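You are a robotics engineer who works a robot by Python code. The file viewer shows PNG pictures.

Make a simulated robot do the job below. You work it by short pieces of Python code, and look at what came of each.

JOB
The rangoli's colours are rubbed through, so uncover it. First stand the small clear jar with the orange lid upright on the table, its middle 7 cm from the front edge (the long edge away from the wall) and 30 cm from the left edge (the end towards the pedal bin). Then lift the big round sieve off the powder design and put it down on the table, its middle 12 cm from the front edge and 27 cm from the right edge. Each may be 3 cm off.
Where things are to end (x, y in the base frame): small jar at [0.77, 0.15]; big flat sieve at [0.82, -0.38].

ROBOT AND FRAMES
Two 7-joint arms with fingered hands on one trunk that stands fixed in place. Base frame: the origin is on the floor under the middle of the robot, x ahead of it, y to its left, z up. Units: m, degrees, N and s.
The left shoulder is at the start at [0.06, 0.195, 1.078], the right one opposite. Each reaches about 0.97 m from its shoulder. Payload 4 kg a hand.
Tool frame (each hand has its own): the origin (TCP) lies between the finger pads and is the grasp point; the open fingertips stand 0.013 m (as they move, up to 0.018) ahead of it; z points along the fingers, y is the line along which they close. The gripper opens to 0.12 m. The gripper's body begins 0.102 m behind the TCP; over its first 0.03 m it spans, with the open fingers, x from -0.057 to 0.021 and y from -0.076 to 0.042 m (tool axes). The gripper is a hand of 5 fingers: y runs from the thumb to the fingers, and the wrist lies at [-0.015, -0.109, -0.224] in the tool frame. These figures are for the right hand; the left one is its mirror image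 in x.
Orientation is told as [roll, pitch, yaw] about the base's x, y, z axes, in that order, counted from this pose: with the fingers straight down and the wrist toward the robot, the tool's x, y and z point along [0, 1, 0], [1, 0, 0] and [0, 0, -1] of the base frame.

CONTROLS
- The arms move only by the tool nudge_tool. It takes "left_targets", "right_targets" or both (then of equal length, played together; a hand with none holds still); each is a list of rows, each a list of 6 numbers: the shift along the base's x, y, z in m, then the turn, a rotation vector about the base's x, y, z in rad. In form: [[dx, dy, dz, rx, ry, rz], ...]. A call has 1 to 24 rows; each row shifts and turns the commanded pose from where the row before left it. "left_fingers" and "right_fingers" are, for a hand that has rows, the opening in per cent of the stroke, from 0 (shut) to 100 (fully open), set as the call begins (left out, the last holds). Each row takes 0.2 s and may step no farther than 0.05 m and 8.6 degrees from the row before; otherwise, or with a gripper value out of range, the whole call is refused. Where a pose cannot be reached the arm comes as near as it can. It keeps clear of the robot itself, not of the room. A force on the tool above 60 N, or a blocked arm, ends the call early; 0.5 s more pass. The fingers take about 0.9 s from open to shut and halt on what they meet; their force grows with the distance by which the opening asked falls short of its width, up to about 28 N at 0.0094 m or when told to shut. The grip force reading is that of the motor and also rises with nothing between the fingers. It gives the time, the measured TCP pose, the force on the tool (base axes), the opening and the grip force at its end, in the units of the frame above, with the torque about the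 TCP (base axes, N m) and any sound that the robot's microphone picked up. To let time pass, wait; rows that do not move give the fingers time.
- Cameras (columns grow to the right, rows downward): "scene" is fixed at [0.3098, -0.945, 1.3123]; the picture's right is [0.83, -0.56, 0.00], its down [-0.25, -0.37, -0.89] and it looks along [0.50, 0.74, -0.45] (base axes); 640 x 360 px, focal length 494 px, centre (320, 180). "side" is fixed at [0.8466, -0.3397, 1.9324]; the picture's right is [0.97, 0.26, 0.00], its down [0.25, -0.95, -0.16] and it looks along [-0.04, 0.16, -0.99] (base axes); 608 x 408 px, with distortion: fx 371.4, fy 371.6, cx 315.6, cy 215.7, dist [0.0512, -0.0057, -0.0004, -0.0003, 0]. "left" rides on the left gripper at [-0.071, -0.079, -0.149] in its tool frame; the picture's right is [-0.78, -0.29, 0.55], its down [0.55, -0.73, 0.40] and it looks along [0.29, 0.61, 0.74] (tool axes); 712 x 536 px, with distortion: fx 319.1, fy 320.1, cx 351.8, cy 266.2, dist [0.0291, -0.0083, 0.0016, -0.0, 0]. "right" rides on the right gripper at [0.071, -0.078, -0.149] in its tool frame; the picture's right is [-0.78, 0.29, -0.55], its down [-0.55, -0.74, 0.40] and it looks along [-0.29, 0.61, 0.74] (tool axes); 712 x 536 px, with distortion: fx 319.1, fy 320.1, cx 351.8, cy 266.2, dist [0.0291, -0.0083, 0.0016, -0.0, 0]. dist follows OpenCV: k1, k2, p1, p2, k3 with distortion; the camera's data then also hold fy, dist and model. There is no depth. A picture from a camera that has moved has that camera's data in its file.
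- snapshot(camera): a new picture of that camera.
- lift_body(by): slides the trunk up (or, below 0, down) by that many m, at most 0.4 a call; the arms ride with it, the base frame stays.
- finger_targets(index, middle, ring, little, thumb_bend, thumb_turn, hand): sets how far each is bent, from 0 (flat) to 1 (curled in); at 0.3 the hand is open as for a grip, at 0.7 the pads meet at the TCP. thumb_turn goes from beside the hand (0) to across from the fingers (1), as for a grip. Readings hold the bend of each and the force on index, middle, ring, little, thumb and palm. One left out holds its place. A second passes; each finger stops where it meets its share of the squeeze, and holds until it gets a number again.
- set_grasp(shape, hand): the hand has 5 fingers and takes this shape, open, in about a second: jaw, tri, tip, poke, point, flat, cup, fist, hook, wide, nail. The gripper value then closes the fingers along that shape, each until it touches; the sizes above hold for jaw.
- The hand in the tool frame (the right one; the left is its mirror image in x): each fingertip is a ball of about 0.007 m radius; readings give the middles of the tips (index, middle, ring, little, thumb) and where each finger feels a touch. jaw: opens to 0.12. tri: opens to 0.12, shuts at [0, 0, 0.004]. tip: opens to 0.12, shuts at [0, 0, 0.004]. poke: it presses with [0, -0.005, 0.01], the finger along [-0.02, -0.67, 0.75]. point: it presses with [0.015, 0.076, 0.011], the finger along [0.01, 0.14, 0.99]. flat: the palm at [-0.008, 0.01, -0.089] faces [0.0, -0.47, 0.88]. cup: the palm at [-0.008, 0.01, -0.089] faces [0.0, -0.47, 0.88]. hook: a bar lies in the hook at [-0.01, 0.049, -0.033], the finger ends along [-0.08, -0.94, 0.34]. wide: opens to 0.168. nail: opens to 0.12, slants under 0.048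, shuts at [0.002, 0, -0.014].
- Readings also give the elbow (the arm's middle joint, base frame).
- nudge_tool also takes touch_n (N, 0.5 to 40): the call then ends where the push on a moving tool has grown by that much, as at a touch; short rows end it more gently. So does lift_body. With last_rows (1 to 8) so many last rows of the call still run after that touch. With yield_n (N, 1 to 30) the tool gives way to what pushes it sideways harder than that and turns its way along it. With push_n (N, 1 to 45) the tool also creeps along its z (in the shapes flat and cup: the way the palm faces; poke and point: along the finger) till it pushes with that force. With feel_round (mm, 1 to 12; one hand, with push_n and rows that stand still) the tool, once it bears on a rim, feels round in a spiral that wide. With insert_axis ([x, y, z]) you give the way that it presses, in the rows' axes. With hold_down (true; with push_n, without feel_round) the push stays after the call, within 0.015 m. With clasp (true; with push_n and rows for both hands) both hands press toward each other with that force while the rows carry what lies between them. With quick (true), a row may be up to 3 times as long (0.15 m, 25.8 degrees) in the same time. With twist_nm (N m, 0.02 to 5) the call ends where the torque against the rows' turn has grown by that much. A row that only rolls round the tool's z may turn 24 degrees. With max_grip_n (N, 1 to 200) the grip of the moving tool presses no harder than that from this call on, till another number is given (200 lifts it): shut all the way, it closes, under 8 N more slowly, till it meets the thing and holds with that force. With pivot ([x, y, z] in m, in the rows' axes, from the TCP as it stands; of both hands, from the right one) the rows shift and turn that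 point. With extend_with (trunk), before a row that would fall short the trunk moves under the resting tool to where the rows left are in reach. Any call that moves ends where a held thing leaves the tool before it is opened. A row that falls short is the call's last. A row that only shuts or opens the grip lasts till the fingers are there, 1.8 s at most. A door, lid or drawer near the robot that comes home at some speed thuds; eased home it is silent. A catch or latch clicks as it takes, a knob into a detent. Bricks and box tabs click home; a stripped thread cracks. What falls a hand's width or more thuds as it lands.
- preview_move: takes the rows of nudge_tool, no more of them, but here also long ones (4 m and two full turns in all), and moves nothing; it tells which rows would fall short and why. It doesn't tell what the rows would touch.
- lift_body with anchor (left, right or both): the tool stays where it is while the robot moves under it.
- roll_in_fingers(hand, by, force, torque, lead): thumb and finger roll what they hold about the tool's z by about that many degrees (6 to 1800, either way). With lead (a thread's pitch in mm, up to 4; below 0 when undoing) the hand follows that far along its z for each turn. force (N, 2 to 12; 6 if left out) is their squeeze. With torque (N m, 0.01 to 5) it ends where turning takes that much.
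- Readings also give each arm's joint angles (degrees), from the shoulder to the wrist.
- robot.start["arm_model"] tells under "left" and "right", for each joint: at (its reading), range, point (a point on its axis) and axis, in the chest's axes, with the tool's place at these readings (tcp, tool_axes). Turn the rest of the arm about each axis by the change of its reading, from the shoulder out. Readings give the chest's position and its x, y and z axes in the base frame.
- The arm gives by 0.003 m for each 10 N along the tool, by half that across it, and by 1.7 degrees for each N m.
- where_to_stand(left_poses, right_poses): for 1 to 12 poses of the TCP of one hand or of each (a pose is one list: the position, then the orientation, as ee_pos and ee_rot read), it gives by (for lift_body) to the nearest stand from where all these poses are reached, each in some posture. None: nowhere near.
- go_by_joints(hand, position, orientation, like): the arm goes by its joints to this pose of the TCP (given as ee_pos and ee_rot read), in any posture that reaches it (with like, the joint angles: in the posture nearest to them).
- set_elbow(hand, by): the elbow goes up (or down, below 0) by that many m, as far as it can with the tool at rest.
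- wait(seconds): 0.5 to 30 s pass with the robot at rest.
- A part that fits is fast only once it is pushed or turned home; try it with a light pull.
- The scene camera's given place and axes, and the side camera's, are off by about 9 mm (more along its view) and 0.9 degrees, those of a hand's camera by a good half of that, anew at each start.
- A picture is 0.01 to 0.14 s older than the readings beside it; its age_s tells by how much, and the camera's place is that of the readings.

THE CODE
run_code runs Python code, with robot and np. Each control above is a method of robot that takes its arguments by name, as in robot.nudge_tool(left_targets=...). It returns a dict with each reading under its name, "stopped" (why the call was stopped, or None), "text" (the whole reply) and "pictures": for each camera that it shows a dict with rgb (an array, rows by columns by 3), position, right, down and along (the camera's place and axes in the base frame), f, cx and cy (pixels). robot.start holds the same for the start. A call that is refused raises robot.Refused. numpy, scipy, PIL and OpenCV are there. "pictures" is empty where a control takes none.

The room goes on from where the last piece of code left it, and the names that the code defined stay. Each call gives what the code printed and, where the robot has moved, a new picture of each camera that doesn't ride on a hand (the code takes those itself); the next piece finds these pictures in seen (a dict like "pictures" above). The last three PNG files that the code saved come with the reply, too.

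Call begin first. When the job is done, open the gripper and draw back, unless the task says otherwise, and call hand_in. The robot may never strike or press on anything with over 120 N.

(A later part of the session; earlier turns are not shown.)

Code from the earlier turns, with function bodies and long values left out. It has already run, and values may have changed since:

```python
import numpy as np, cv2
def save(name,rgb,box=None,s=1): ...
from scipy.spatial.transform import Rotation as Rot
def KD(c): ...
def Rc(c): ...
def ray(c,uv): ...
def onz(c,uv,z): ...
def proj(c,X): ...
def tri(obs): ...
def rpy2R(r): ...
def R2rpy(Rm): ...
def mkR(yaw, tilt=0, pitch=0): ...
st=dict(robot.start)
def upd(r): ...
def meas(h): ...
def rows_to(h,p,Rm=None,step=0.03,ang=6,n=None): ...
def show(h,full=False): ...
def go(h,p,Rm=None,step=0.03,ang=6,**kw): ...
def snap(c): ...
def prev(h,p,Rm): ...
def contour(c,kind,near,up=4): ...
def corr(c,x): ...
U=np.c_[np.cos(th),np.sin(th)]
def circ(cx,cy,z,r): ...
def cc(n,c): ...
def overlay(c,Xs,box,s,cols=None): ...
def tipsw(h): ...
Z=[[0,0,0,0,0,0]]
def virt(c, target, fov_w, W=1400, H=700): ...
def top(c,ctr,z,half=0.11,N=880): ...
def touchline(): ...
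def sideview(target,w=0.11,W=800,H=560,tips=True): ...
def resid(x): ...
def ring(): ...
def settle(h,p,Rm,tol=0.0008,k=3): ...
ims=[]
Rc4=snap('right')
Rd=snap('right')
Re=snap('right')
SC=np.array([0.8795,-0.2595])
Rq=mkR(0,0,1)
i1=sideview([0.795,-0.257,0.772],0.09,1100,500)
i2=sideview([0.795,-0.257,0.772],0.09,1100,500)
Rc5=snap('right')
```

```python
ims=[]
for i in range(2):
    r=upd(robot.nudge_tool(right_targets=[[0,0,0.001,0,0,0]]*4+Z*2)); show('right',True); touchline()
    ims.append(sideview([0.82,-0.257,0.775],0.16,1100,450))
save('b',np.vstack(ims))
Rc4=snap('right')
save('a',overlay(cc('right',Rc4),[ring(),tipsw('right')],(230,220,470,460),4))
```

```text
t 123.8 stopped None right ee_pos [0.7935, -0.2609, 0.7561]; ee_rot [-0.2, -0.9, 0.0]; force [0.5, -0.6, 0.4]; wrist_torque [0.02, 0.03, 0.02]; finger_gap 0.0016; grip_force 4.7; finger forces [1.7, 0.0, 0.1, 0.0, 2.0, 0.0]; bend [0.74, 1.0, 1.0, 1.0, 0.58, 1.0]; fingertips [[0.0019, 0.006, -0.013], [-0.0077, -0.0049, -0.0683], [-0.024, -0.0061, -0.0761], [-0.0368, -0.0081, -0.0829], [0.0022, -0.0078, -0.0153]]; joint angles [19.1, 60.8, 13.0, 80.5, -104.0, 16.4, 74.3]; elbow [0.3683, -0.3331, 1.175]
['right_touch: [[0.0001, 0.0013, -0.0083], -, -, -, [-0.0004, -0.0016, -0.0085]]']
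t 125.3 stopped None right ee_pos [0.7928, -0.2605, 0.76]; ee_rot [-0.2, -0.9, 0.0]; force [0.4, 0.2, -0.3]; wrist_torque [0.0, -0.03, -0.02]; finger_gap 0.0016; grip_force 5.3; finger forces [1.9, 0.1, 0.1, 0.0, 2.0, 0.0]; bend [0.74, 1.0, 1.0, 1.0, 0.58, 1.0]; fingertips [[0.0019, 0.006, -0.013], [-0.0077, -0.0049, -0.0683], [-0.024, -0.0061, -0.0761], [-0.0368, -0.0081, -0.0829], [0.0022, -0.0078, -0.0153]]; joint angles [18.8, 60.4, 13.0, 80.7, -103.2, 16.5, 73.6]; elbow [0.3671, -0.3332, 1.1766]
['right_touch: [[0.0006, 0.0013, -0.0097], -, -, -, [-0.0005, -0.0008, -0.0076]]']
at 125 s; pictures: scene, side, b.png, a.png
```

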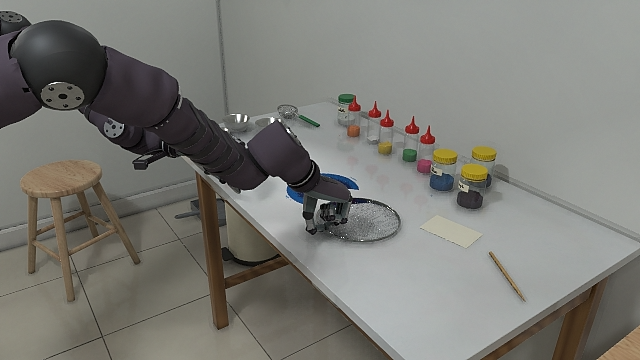

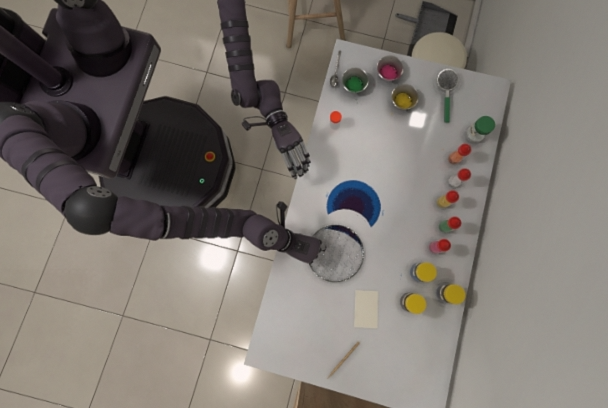

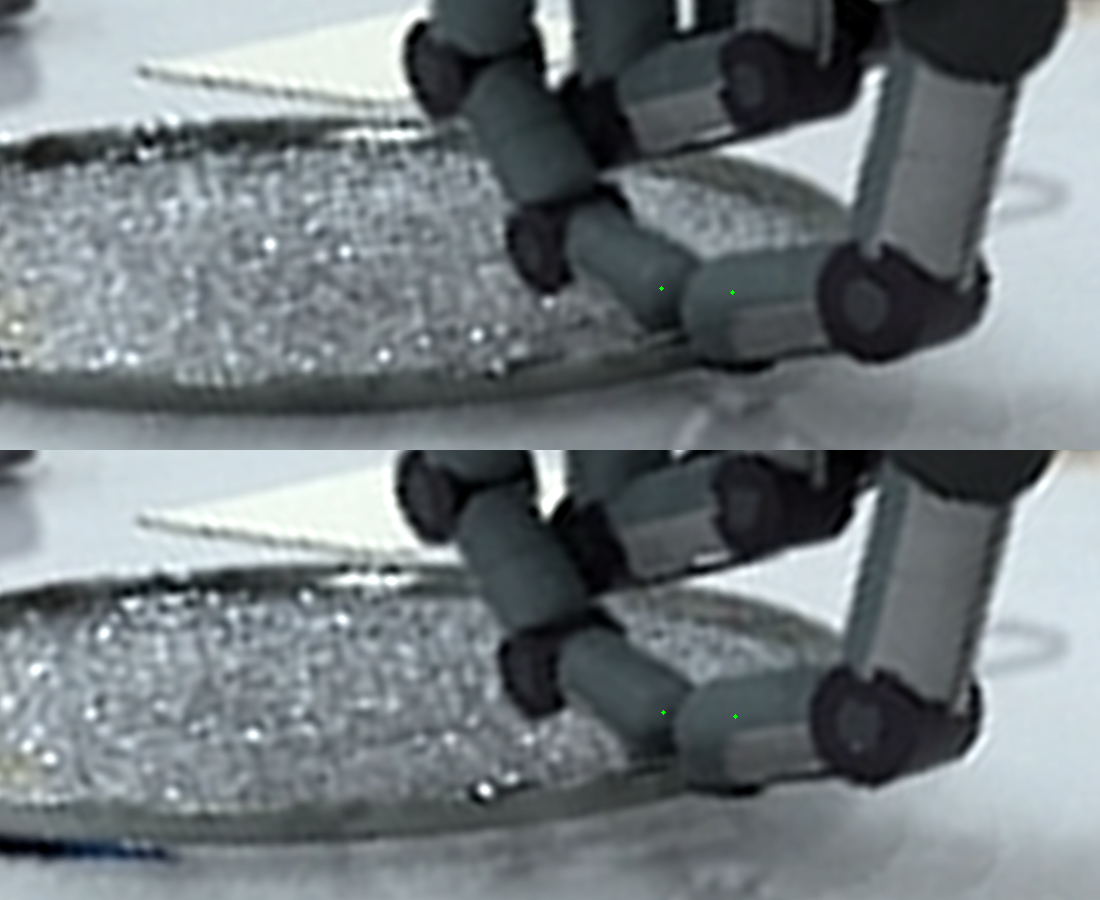

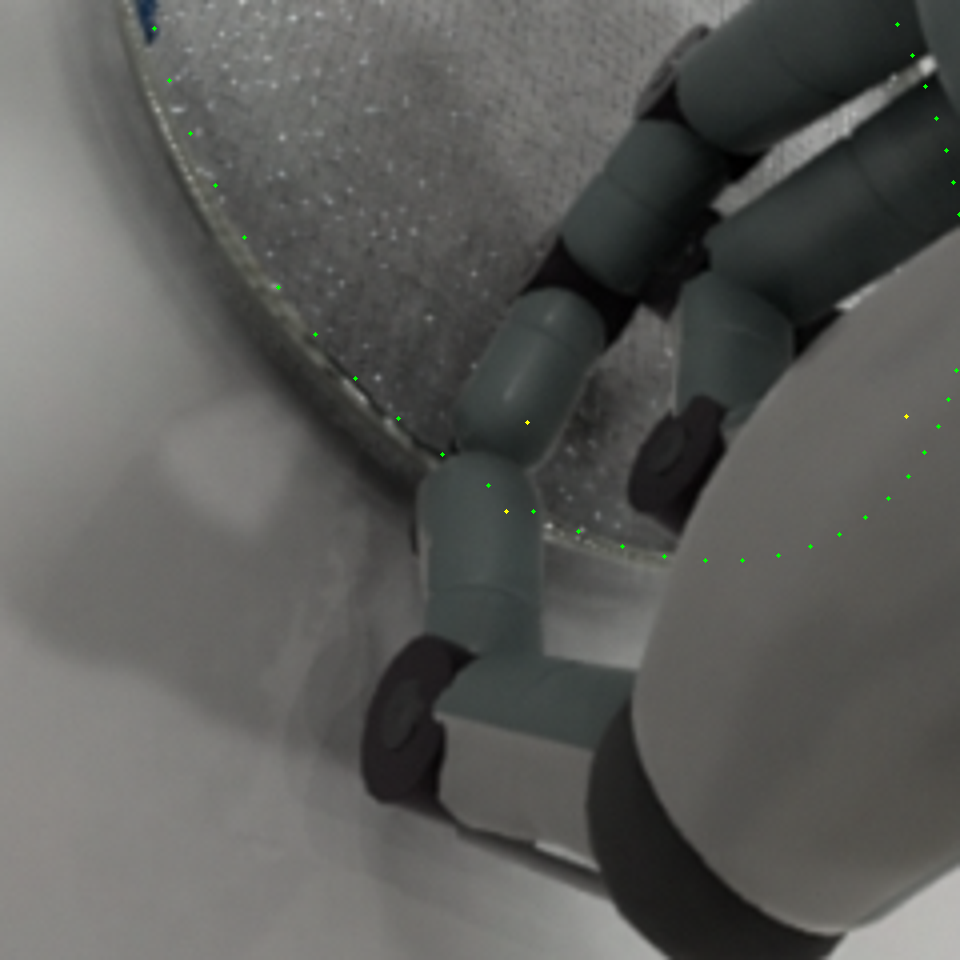

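```python
for F in (9,14,20):
    r=upd(robot.nudge_tool(right_targets=Z*5,right_fingers=0,max_grip_n=F)); show('right'); touchline(); print(st['right_fingertips'][0],st['right_fingertips'][4])
    if st['right_finger forces'][4]<0.5: break
save('b',sideview([0.84,-0.257,0.775],0.22,1400,500))
Rc4=snap('right')
save('a',overlay(cc('right',Rc4),[ring(),tipsw('right')],(230,220,470,460),4))
```

```text
t 126.4 stopped None right ee_pos [0.7928, -0.2607, 0.7598]; ee_rot [-0.2, -0.9, 0.0]; force [0.0, 0.8, 0.4]; wrist_torque [-0.01, -0.01, -0.01]; finger_gap 0.0014; grip_force 8.6; finger forces [5.7, 0.0, 0.0, 0.0, 6.1, 0.0]
['right_touch: [[-0.0004, 0.0003, -0.009], -, -, -, [-0.0013, -0.0008, -0.0087]]']
[0.0019, 0.006, -0.013] [0.0019, -0.0055, -0.0144]
t 127.5 stopped None right ee_pos [0.7927, -0.2607, 0.7598]; ee_rot [-0.2, -0.9, 0.0]; force [0.0, 0.4, 0.6]; wrist_torque [0.03, 0.03, -0.01]; finger_gap 0.0008; grip_force 13.9; finger forces [10.5, 0.1, 0.1, 0.1, 11.1, 0.0]
['right_touch: [[-0.0017, 0.0003, -0.0089], -, -, -, [-0.0007, -0.0011, -0.0082]]']
[0.0031, 0.0065, -0.0137] [0.0026, -0.0072, -0.0137]
t 128.6 stopped None right ee_pos [0.7927, -0.2607, 0.7597]; ee_rot [-0.2, -0.9, 0.0]; force [-1.1, 0.1, -0.5]; wrist_torque [0.01, 0.01, 0.01]; finger_gap 0.0004; grip_force 19.5; finger forces [15.0, 0.0, 0.1, 0.1, 15.9, 0.0]
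['right_touch: [[-0.0011, 0.0007, -0.0081], -, -, -, [-0.0008, -0.0012, -0.0076]]']
[0.002, 0.0079, -0.0143] [0.0015, -0.0059, -0.014]
at 129 s; pictures: scene, side, b.png, a.png
```

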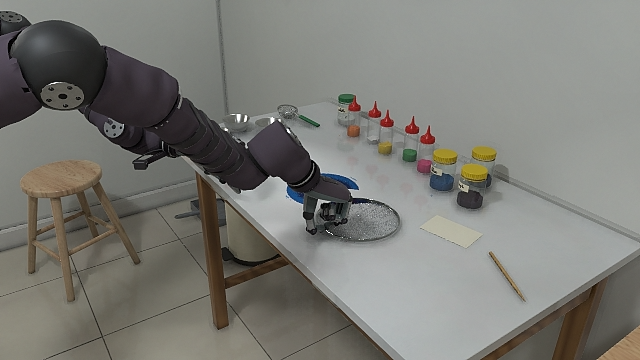

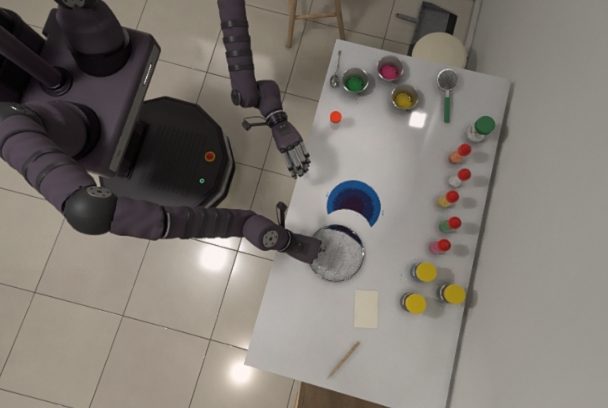

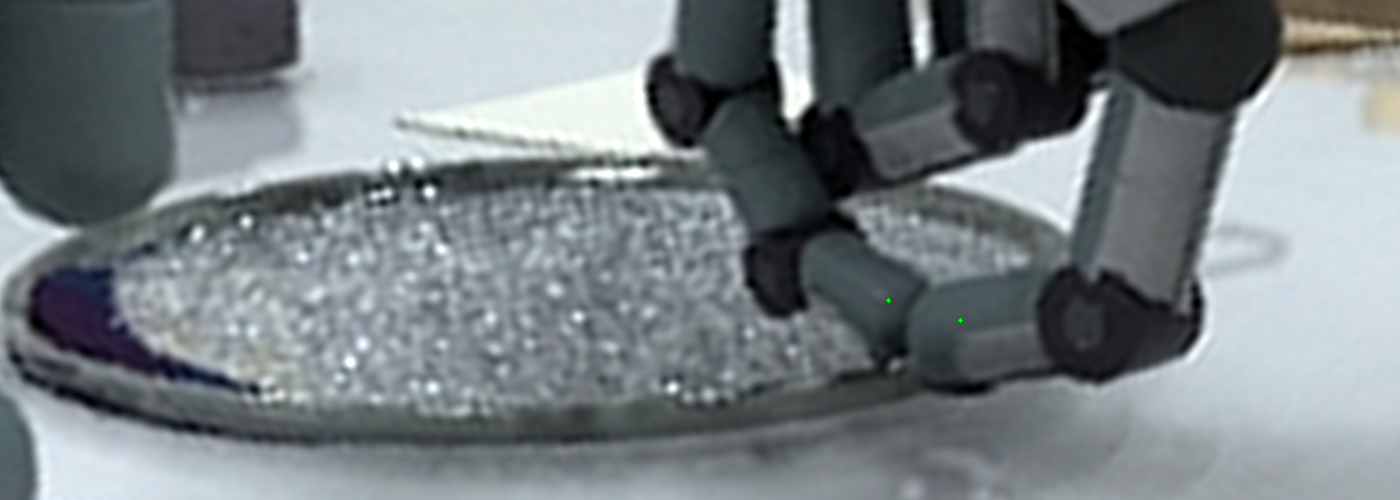

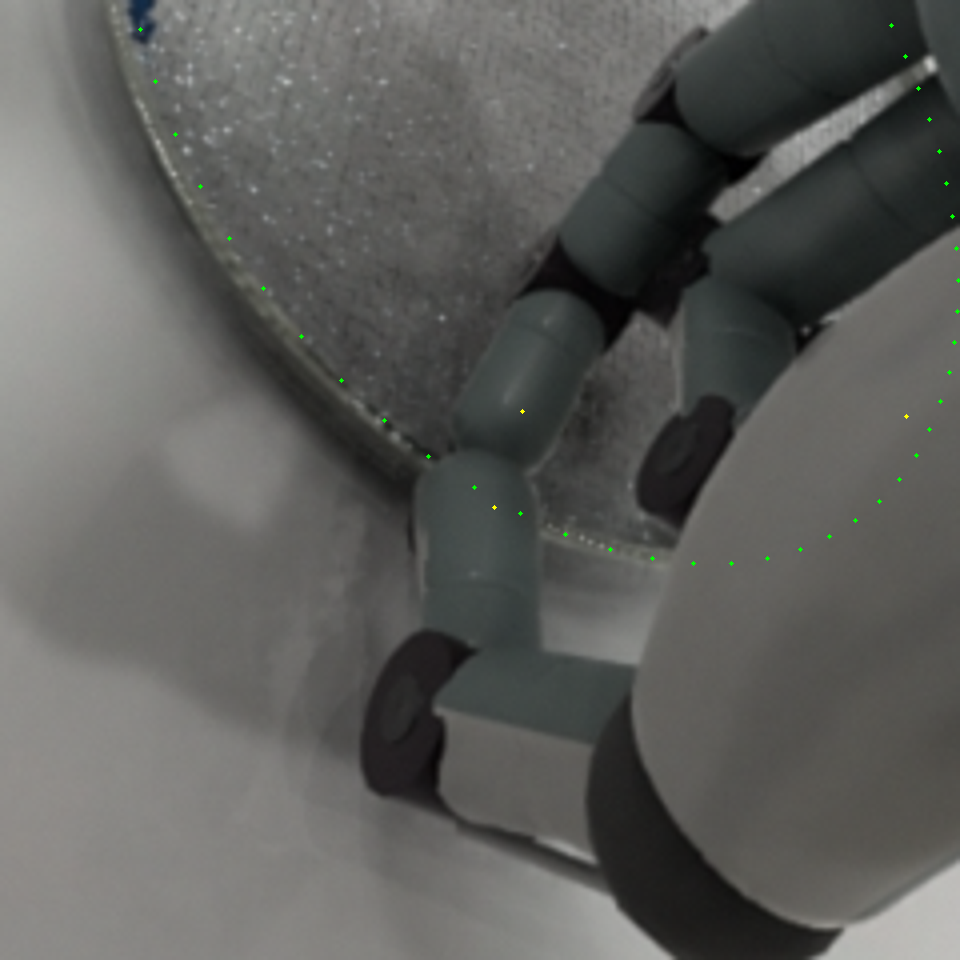

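```python
ims=[]
for i in range(2):
    r=upd(robot.nudge_tool(right_targets=[[0,0,0.0015,0,0,0]]*4+Z*2)); show('right'); touchline()
    ims.append(sideview([0.865,-0.257,0.775],0.24,1400,500,tips=False))
    if st['right_finger forces'][4]<0.5: break
save('b',np.vstack(ims))
Sx=snap('scene'); save('a',Sx['rgb'],(290,170,420,260),8)
save('c',snap('right')['rgb'],None,1.6)
```

```text
t 129.9 stopped None right ee_pos [0.792, -0.2599, 0.7658]; ee_rot [-0.2, -0.9, 0.0]; force [0.1, -0.5, 1.0]; wrist_torque [0.02, 0.03, 0.01]; finger_gap 0.0004; grip_force 20.2; finger forces [15.2, 0.1, 0.0, 0.0, 16.0, 0.0]
['right_touch: [[-0.0015, 0.001, -0.0089], -, -, -, [-0.0007, -0.0013, -0.0074]]']
t 131.2 stopped None right ee_pos [0.7928, -0.2614, 0.7722]; ee_rot [-0.2, -0.9, 0.0]; force [0.0, 0.1, 0.5]; wrist_torque [0.04, 0.04, -0.02]; finger_gap 0.0004; grip_force 20.0; finger forces [16.2, 0.0, 0.1, 0.0, 16.6, 0.0]
['right_touch: [[-0.0021, 0.0007, -0.0083], -, -, -, [-0.001, -0.0013, -0.0061]]']
at 131 s; pictures: scene, side, b.png, a.png, c.png
```

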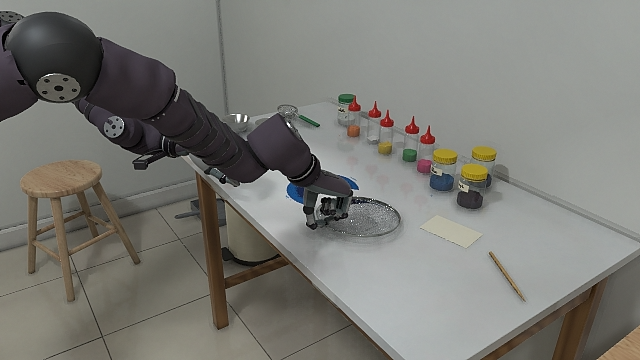

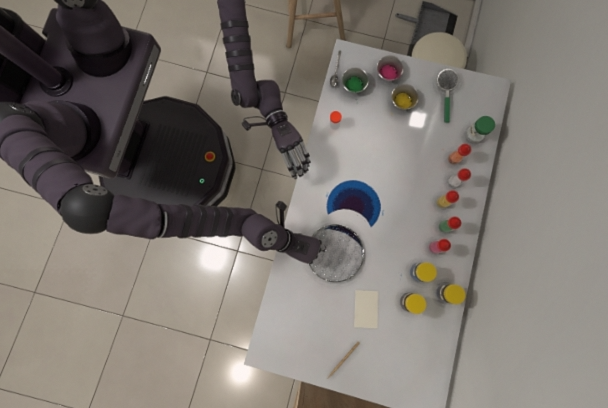

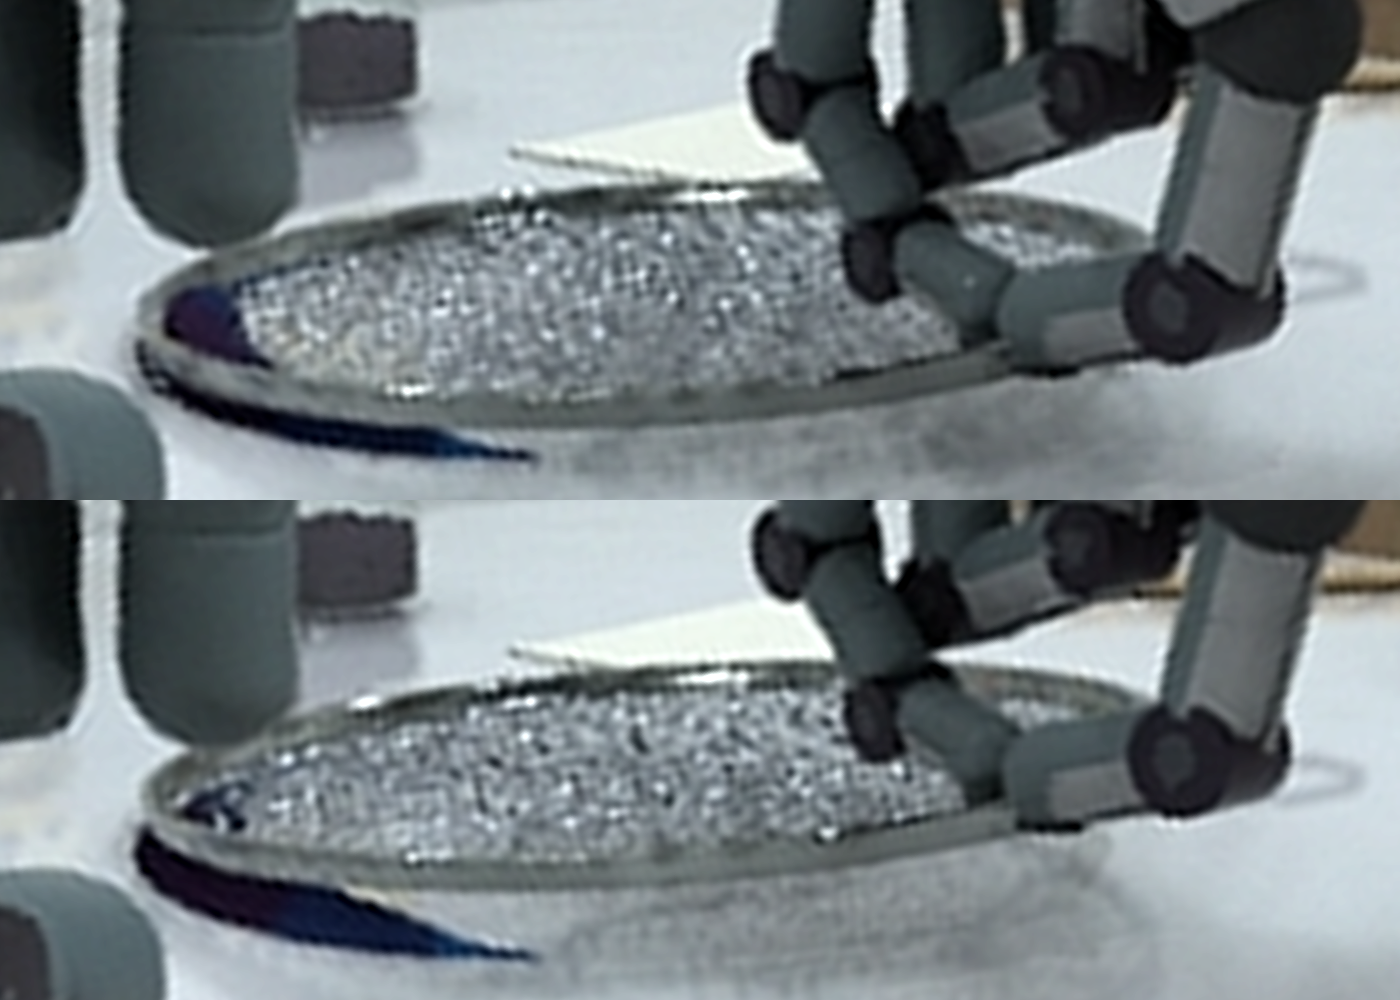

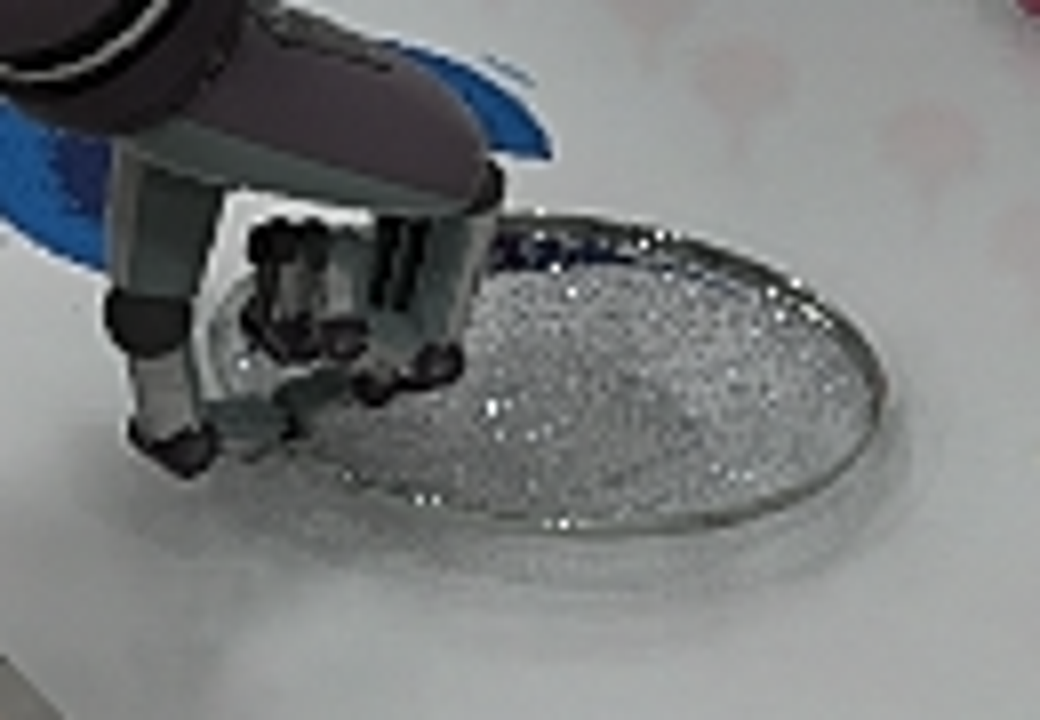

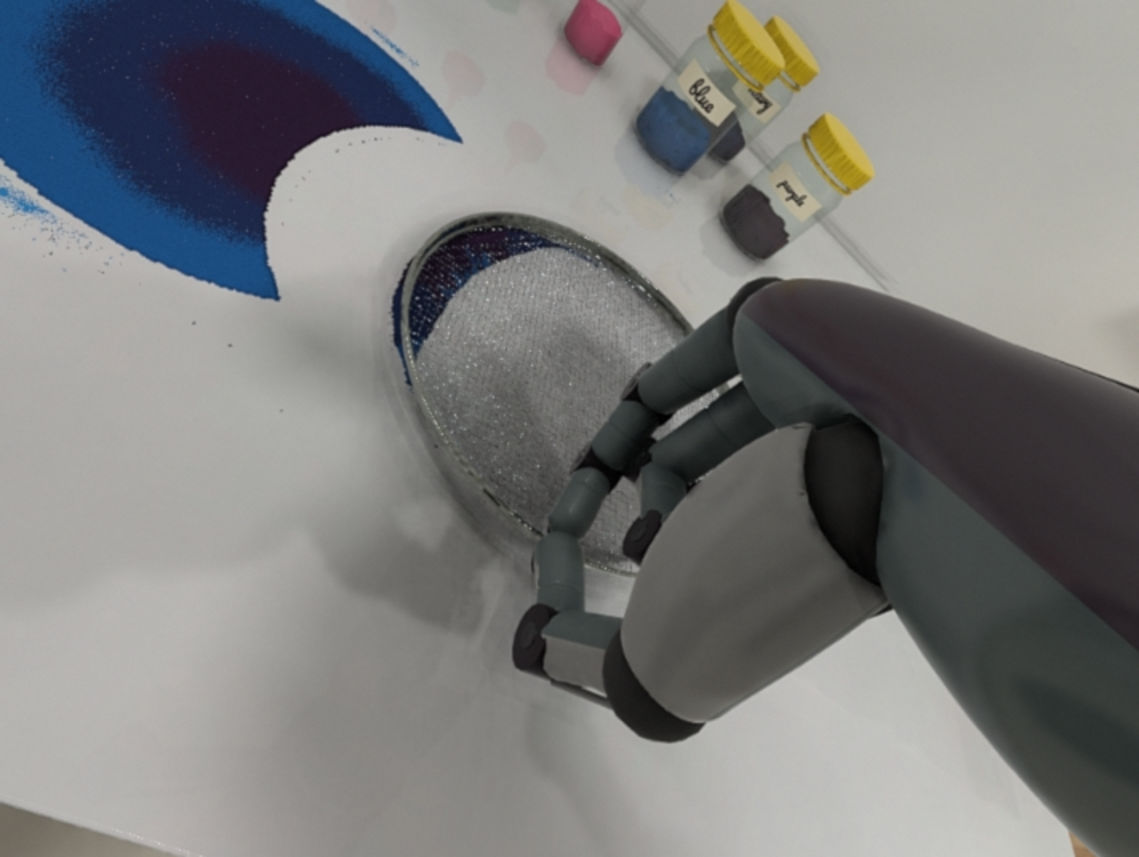

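```python
from scipy.ndimage import map_coordinates, gaussian_filter
def gripP():
    p,Rm=meas('right'); return p+Rm@np.array([0.001,-0.0005,-0.010])
def ringpose(G,droop,roll,yaw,r=0.0878,dz_=0):
    Rm=Rot.from_euler('xyz',[roll,droop,yaw],degrees=True).as_matrix()
    return G+(np.c_[0.0878+r*U[:,0],r*U[:,1],np.full(len(U),dz_)])@Rm.T
def fitring(cams,G,x0):
    gs=[]
    for c in cams:
        g=c['rgb'].astype(np.float32); g=g.mean(2)+1.0*np.abs(g[...,2]-g[...,1]); gs.append(gaussian_filter(g,0.8))
    def score(x):
        G2=G+x[3:6]*0.001; X=ringpose(G2,*x[:3],r=0.087,dz_=-0.002); s=0
        for c,g in zip(cams,gs):
            uv=proj(c,X); t=np.roll(uv,-1,0)-np.roll(uv,1,0); n=np.c_[t[:,1],-t[:,0]]; n/=np.linalg.norm(n,axis=1)[:,None]
            w=0.005*c['f']/np.linalg.norm(X-c['position'],axis=1)[:,None]+1.2
            f=lambda q: map_coordinates(g,[q[:,1],q[:,0]],order=1,mode='nearest')
            s+=np.clip(np.minimum(f(uv+n*w),f(uv-n*w))-f(uv),-5,35).mean()
        return -s+0.15*np.sum(x[3:6]**2)
    from scipy.optimize import minimize
    best=None
    for d in np.arange(-12,14,3):
        x=np.r_[x0[0]+d,x0[1:3],0,0,0]
        o=minimize(score,x,method='Nelder-Mead',options=dict(initial_simplex=np.vstack([x,x+np.eye(6)*1.5]),maxfev=400))
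        if best is None or o.fun<best.fun: best=o
    return best.x,best.fun
xr=np.array([5.,0,0])
def look(tag='b',target=None):
    global xr,Xr
    Lx=cc('left',snap('left')); Sx=cc('scene',snap('scene')); Rx=cc('right',snap('right'))
    G=gripP(); x,f=fitring([Lx,Sx,Rx],G,xr); xr=x[:3]; Xr=ringpose(G+x[3:]*.001,*xr)
    print('droop,roll,yaw,off',x.round(1),round(f,1),'centre',Xr.mean(0),'rim top z min/max',Xr[:,2].min().round(4),Xr[:,2].max().round(4))
    t=Xr.mean(0) if target is None else target
    V=virt(Lx,t,0.24,900,400); W=virt(Sx,t,0.24,600,400)
    return np.hstack([np.clip(overlay(V,[Xr[::3]],(0,0,900,400),1)*1.3,0,255).astype(np.uint8),overlay(W,[Xr[::3]],(0,0,600,400),1)])
ims=[look()]
def pitch(deg,dzz=0,n=4):
    p,Rm=meas('right'); ax=-Rm[:,0]; ax[2]=0; ax/=np.linalg.norm(ax)
    row=list(map(float,np.r_[0,0,dzz/n,ax*np.radians(deg)/n]))
    r=upd(robot.nudge_tool(right_targets=[row]*n+Z*2,pivot=list(map(float,gripP()-p)))); show('right'); touchline()
for i in range(2):
    pitch(4,0.002); ims.append(look())
    if st['right_finger forces'][4]<0.5: break
save('b',np.vstack(ims))
```

```text
droop,roll,yaw,off [ 5.5 -3.1  3.6 -0.5 -0.2 -1.1] -28.5 centre [ 0.8789 -0.2551  0.7727] rim top z min/max 0.7631 0.7824
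t 132.6 stopped None right ee_pos [0.7935, -0.2606, 0.7744]; ee_rot [0.1, -5.1, 0.0]; force [0.8, 0.5, -0.2]; wrist_torque [-0.03, 0.03, 0.01]; finger_gap 0.0004; grip_force 20.0; finger forces [16.2, 0.1, 0.1, 0.0, 16.7, 0.1]
['right_touch: [[-0.0017, 0.0009, -0.0091], -, -, -, [-0.0014, -0.0012, -0.0069]]']
droop,roll,yaw,off [ 2.4 -2.4  3.4 -0.9  0.  -0.1] -34.3 centre [ 0.8788 -0.2544  0.7805] rim top z min/max 0.7753 0.7857
t 133.9 stopped None right ee_pos [0.794, -0.2605, 0.7762]; ee_rot [0.0, -9.0, -0.2]; force [-0.5, -1.0, -0.4]; wrist_torque [0.0, 0.04, -0.02]; finger_gap 0.0003; grip_force 19.8; finger forces [16.6, 0.1, 0.0, 0.0, 16.6, 0.0]
['right_touch: [[-0.0022, 0.0007, -0.0081], -, -, -, [-0.0024, -0.0002, -0.0066]]']
droop,roll,yaw,off [ 7.  -2.8  3.2 -0.9 -0.7 -2.1] -32.0 centre [ 0.8781 -0.2554  0.7732] rim top z min/max 0.7617 0.7847
at 134 s; pictures: scene, side, b.png
```

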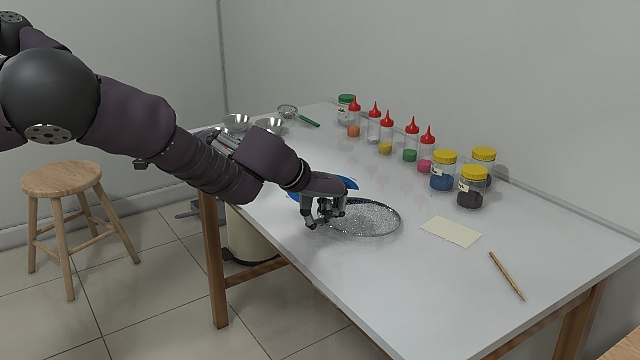

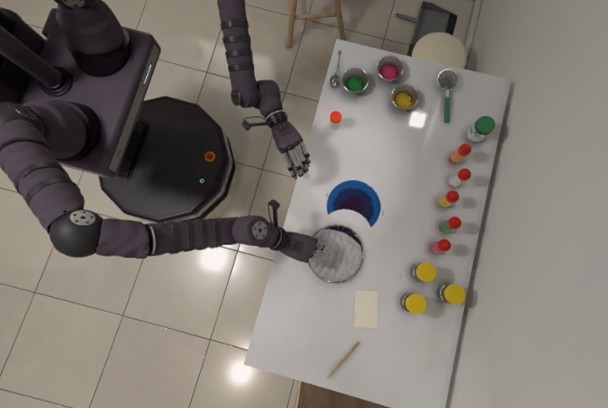

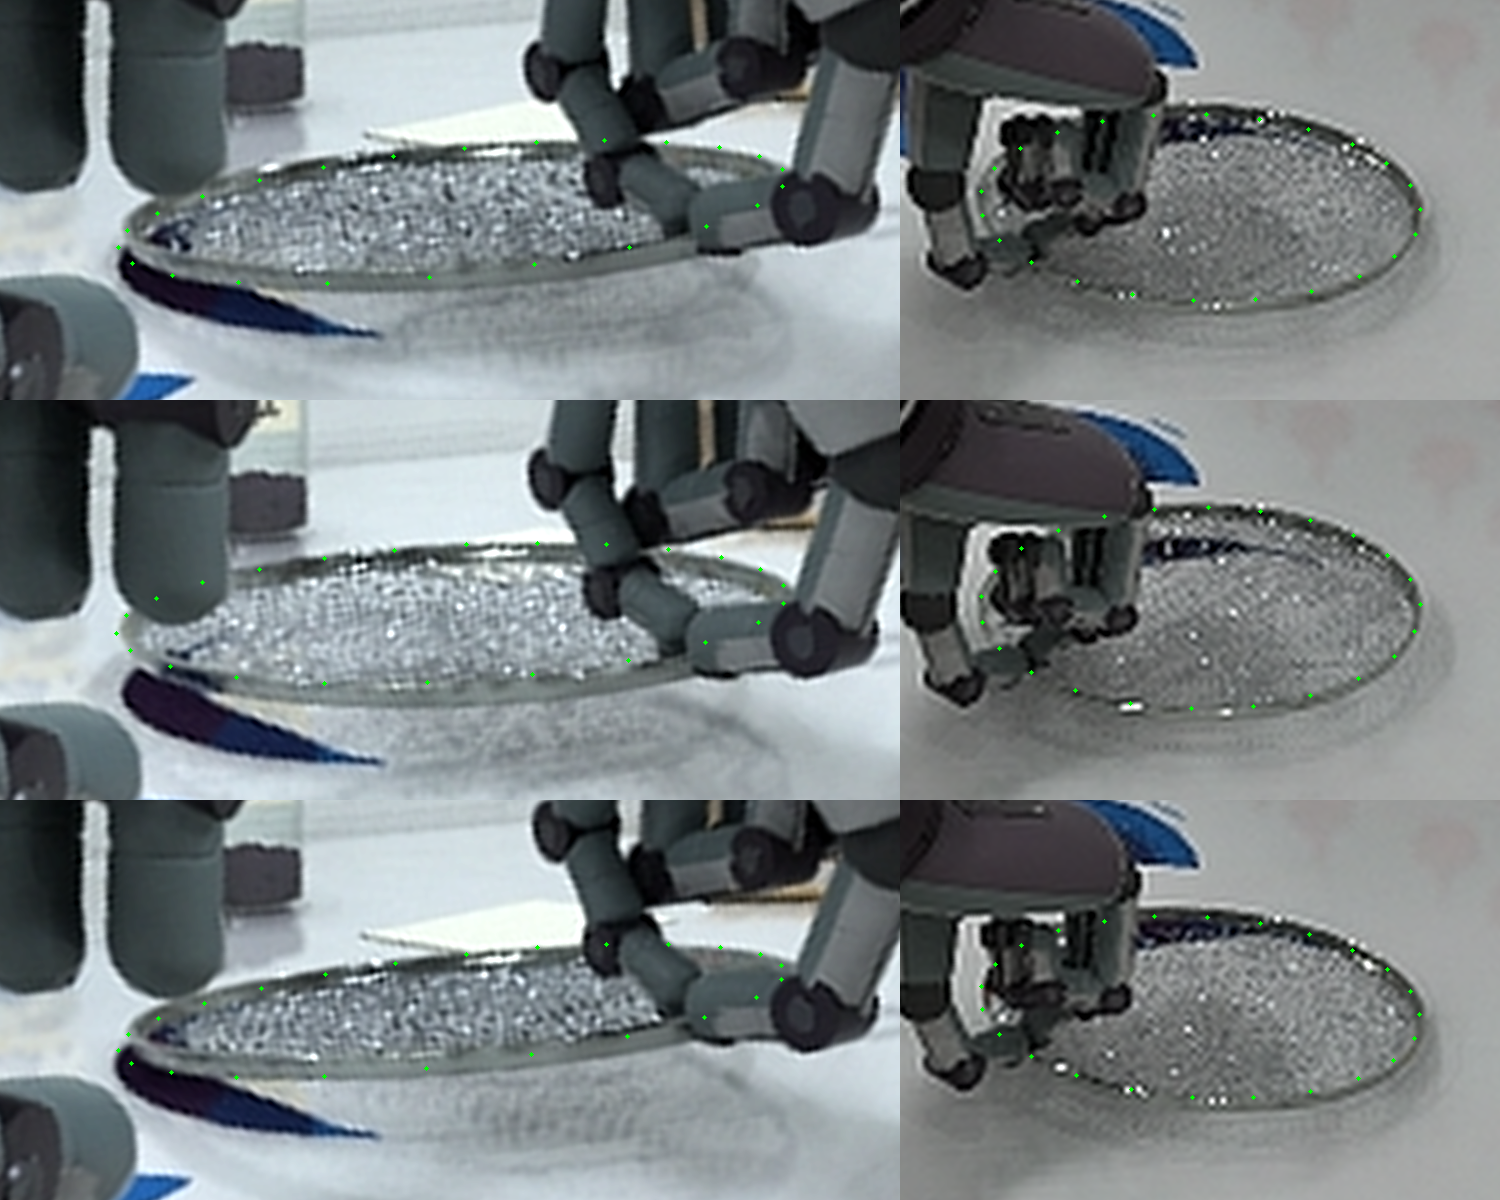

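```python
r=upd(robot.nudge_tool(right_targets=Z*5,right_fingers=0,max_grip_n=26)); show('right'); touchline()
ims=[]
for i in range(3):
    pitch(3,-0.001,n=5); ims.append(look())
    if st['right_finger forces'][4]<0.5: break
save('b',np.vstack(ims))
save('a',sideview([0.795,-0.26,0.785],0.07,1100,600,tips=False))
save('c',snap('right')['rgb'],(270,250,430,410),5)
```

```text
t 135.0 stopped None right ee_pos [0.7941, -0.2606, 0.7763]; ee_rot [0.0, -9.1, -0.2]; force [-0.5, -0.2, -0.3]; wrist_torque [-0.01, 0.04, -0.01]; finger_gap 0.0003; grip_force 25.7; finger forces [21.4, 0.1, 0.1, 0.1, 21.6, 0.0]
['right_touch: [[-0.0018, 0.0022, -0.008], -, -, -, [-0.0014, -0.0008, -0.0075]]']
t 136.6 stopped None right ee_pos [0.7939, -0.2604, 0.7749]; ee_rot [0.2, -11.8, -0.1]; force [0.4, -0.2, -0.5]; wrist_torque [-0.03, 0.04, -0.01]; finger_gap 0.0003; grip_force 26.4; finger forces [21.2, 0.0, 0.0, 0.1, 21.2, 0.0]
['right_touch: [[-0.0022, 0.0022, -0.0081], -, -, -, [-0.0023, -0.0013, -0.0068]]']
droop,roll,yaw,off [ 7.5 -3.1 -0.4  0.2  0.7  0.1] -30.5 centre [ 0.8786 -0.2593  0.7733] rim top z min/max 0.7609 0.7857
t 138.0 stopped None right ee_pos [0.7946, -0.2617, 0.7745]; ee_rot [0.1, -14.7, -0.1]; force [0.4, 0.2, -0.7]; wrist_torque [0.0, 0.03, 0.02]; finger_gap 0.0003; grip_force 26.0; finger forces [21.2, 0.1, 0.0, 0.0, 21.2, 0.0]
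['right_touch: [[-0.0021, 0.0021, -0.0082], -, -, -, [-0.0022, -0.0013, -0.0062]]']
droop,roll,yaw,off [ 7.  -2.9  1.5 -0.   0.4 -1.5] -34.3 centre [ 0.8787 -0.2581  0.7719] rim top z min/max 0.7604 0.7834
t 139.5 stopped None right ee_pos [0.7952, -0.2617, 0.7733]; ee_rot [0.3, -17.8, -0.2]; force [-0.1, -0.5, -0.5]; wrist_torque [-0.02, 0.02, -0.03]; finger_gap 0.0003; grip_force 26.4; finger forces [21.1, 0.0, 0.1, 0.1, 21.2, 0.1]
['right_touch: [[-0.0021, 0.0025, -0.0079], -, -, -, [-0.0023, -0.0006, -0.0059]]']
droop,roll,yaw,off [ 5.4 -3.7  2.1  0.1  0.6 -2.2] -37.0 centre [ 0.8792 -0.257   0.7722] rim top z min/max 0.7621 0.7823
at 140 s; pictures: scene, side, b.png, a.png, c.png
```

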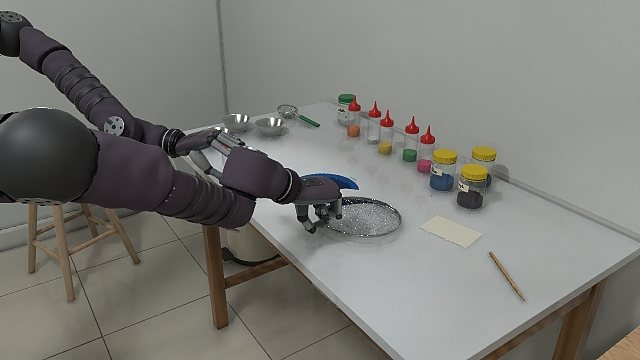

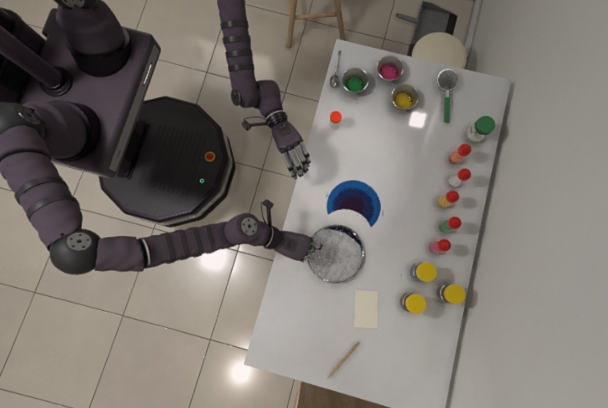

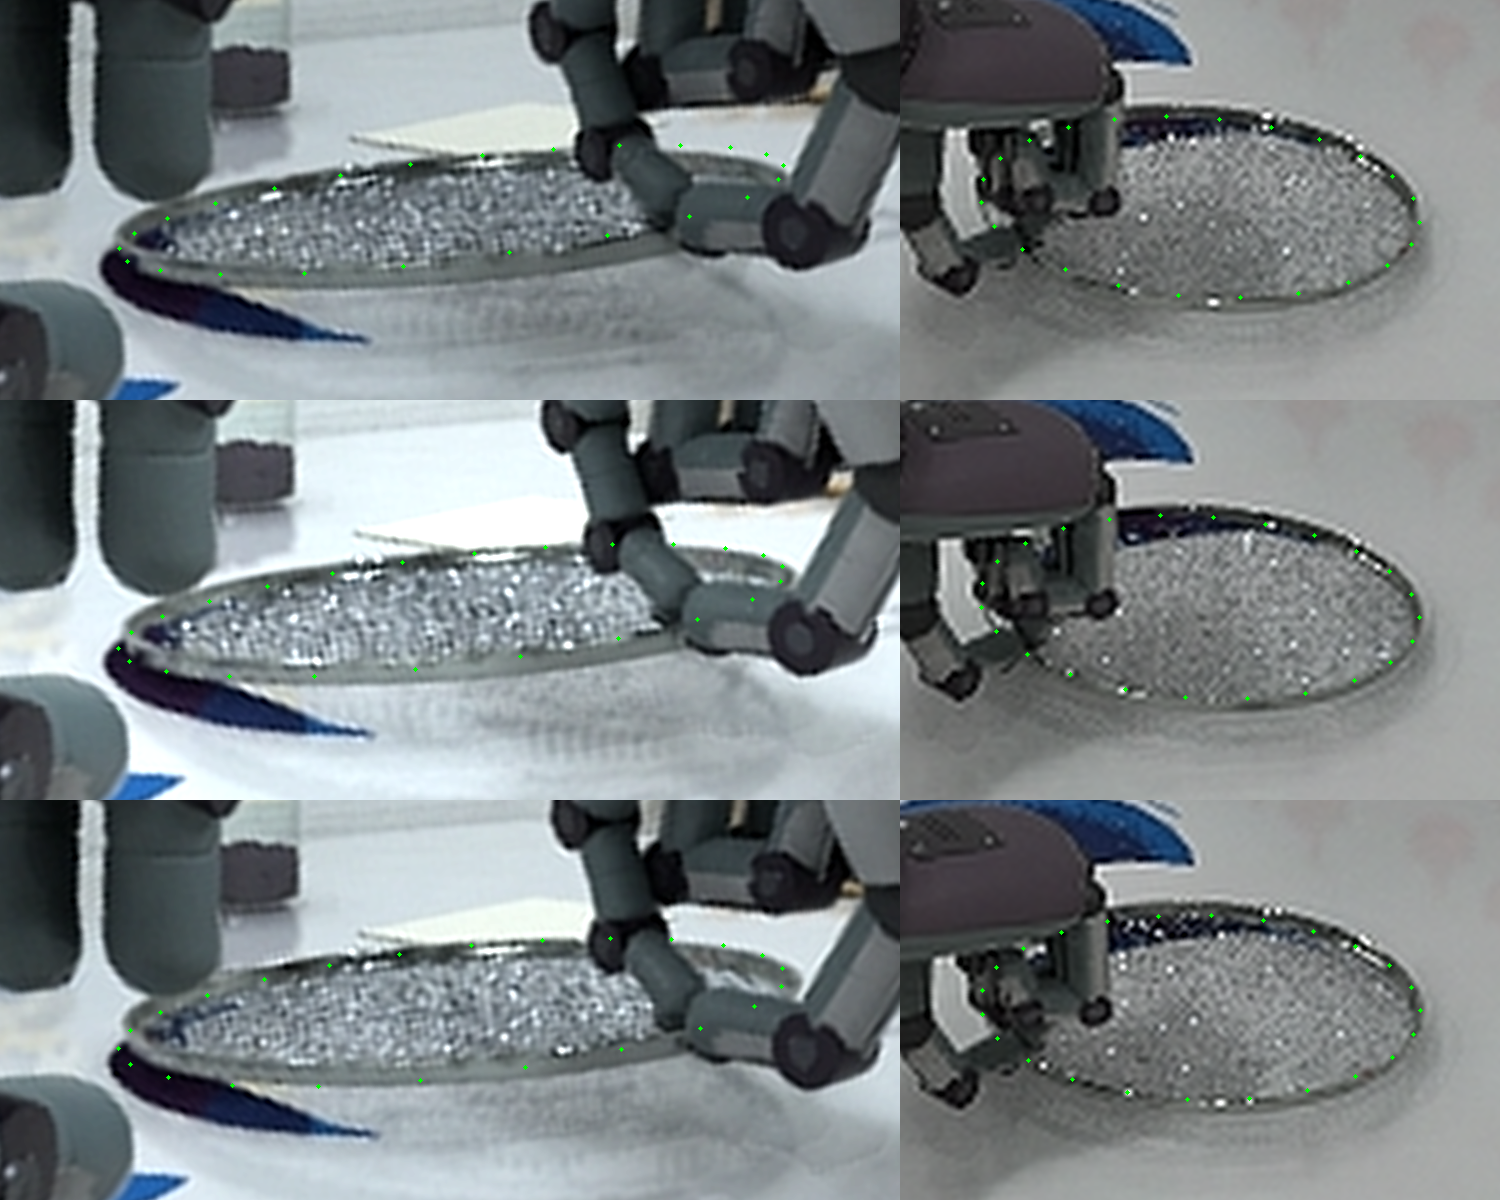

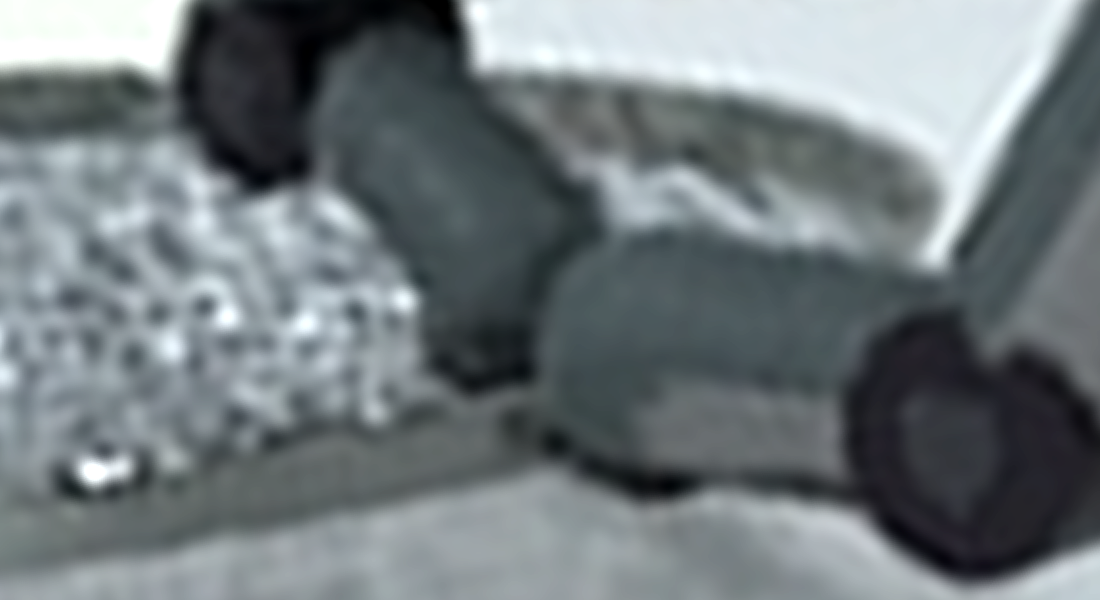

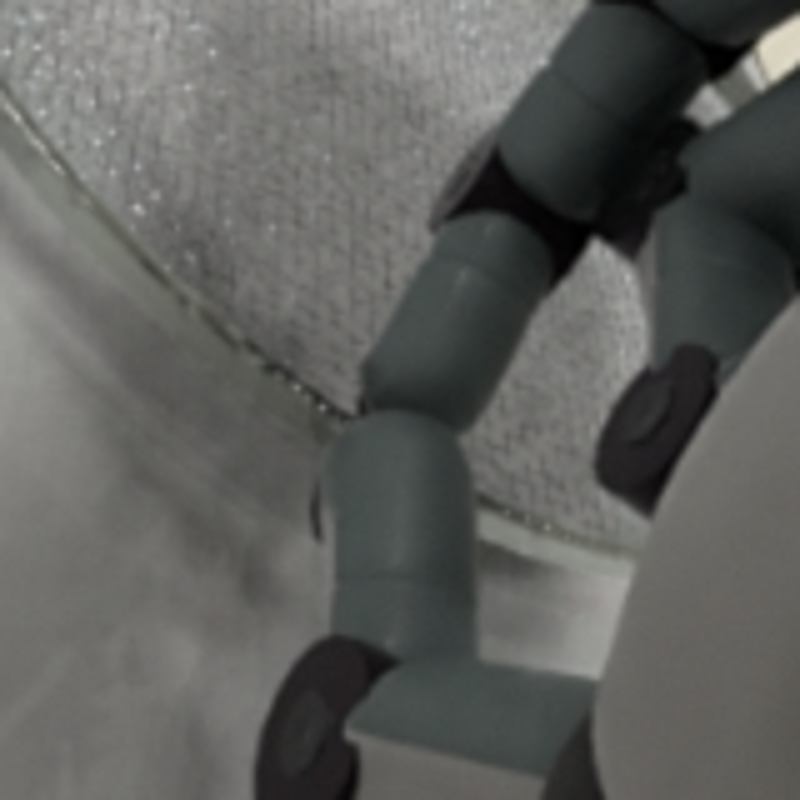

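```python
ims=[]
pitch(3,0.003,n=8); ims.append(look())
r=upd(robot.wait(seconds=3)); show('right'); touchline(); ims.append(look())
save('b',np.vstack(ims))
save('a',sideview([0.795,-0.26,0.785],0.07,1100,600,tips=False))
```

```text
t 141.8 stopped None right ee_pos [0.7966, -0.2603, 0.7772]; ee_rot [0.1, -21.2, 0.0]; force [-0.8, -0.4, -0.7]; wrist_torque [0.02, 0.01, 0.02]; finger_gap 0.0003; grip_force 26.0; finger forces [21.2, 0.0, 0.1, 0.1, 21.2, 0.1]
['right_touch: [[-0.002, 0.0024, -0.0084], -, -, -, [-0.003, -0.0011, -0.006]]']
droop,roll,yaw,off [ 2.2 -2.5 -0.5 -1.1  0.8 -1.3] -47.5 centre [ 0.8792 -0.2593  0.7816] rim top z min/max 0.7765 0.7868
t 144.8 stopped None right ee_pos [0.7966, -0.2603, 0.777]; ee_rot [0.1, -21.2, 0.0]; force [0.0, -0.7, 0.0]; wrist_torque [-0.01, 0.04, -0.01]; finger_gap 0.0003; grip_force 26.3; finger forces [21.6, 0.1, 0.1, 0.0, 21.5, 0.0]
['right_touch: [[-0.0014, 0.002, -0.0078], -, -, -, [-0.0022, -0.0011, -0.0055]]']
droop,roll,yaw,off [ 2.4 -2.9  1.5 -1.8 -0.1 -0.9] -46.5 centre [ 0.8784 -0.2571  0.7815] rim top z min/max 0.7756 0.7874
at 145 s; pictures: scene, side, b.png, a.png
```

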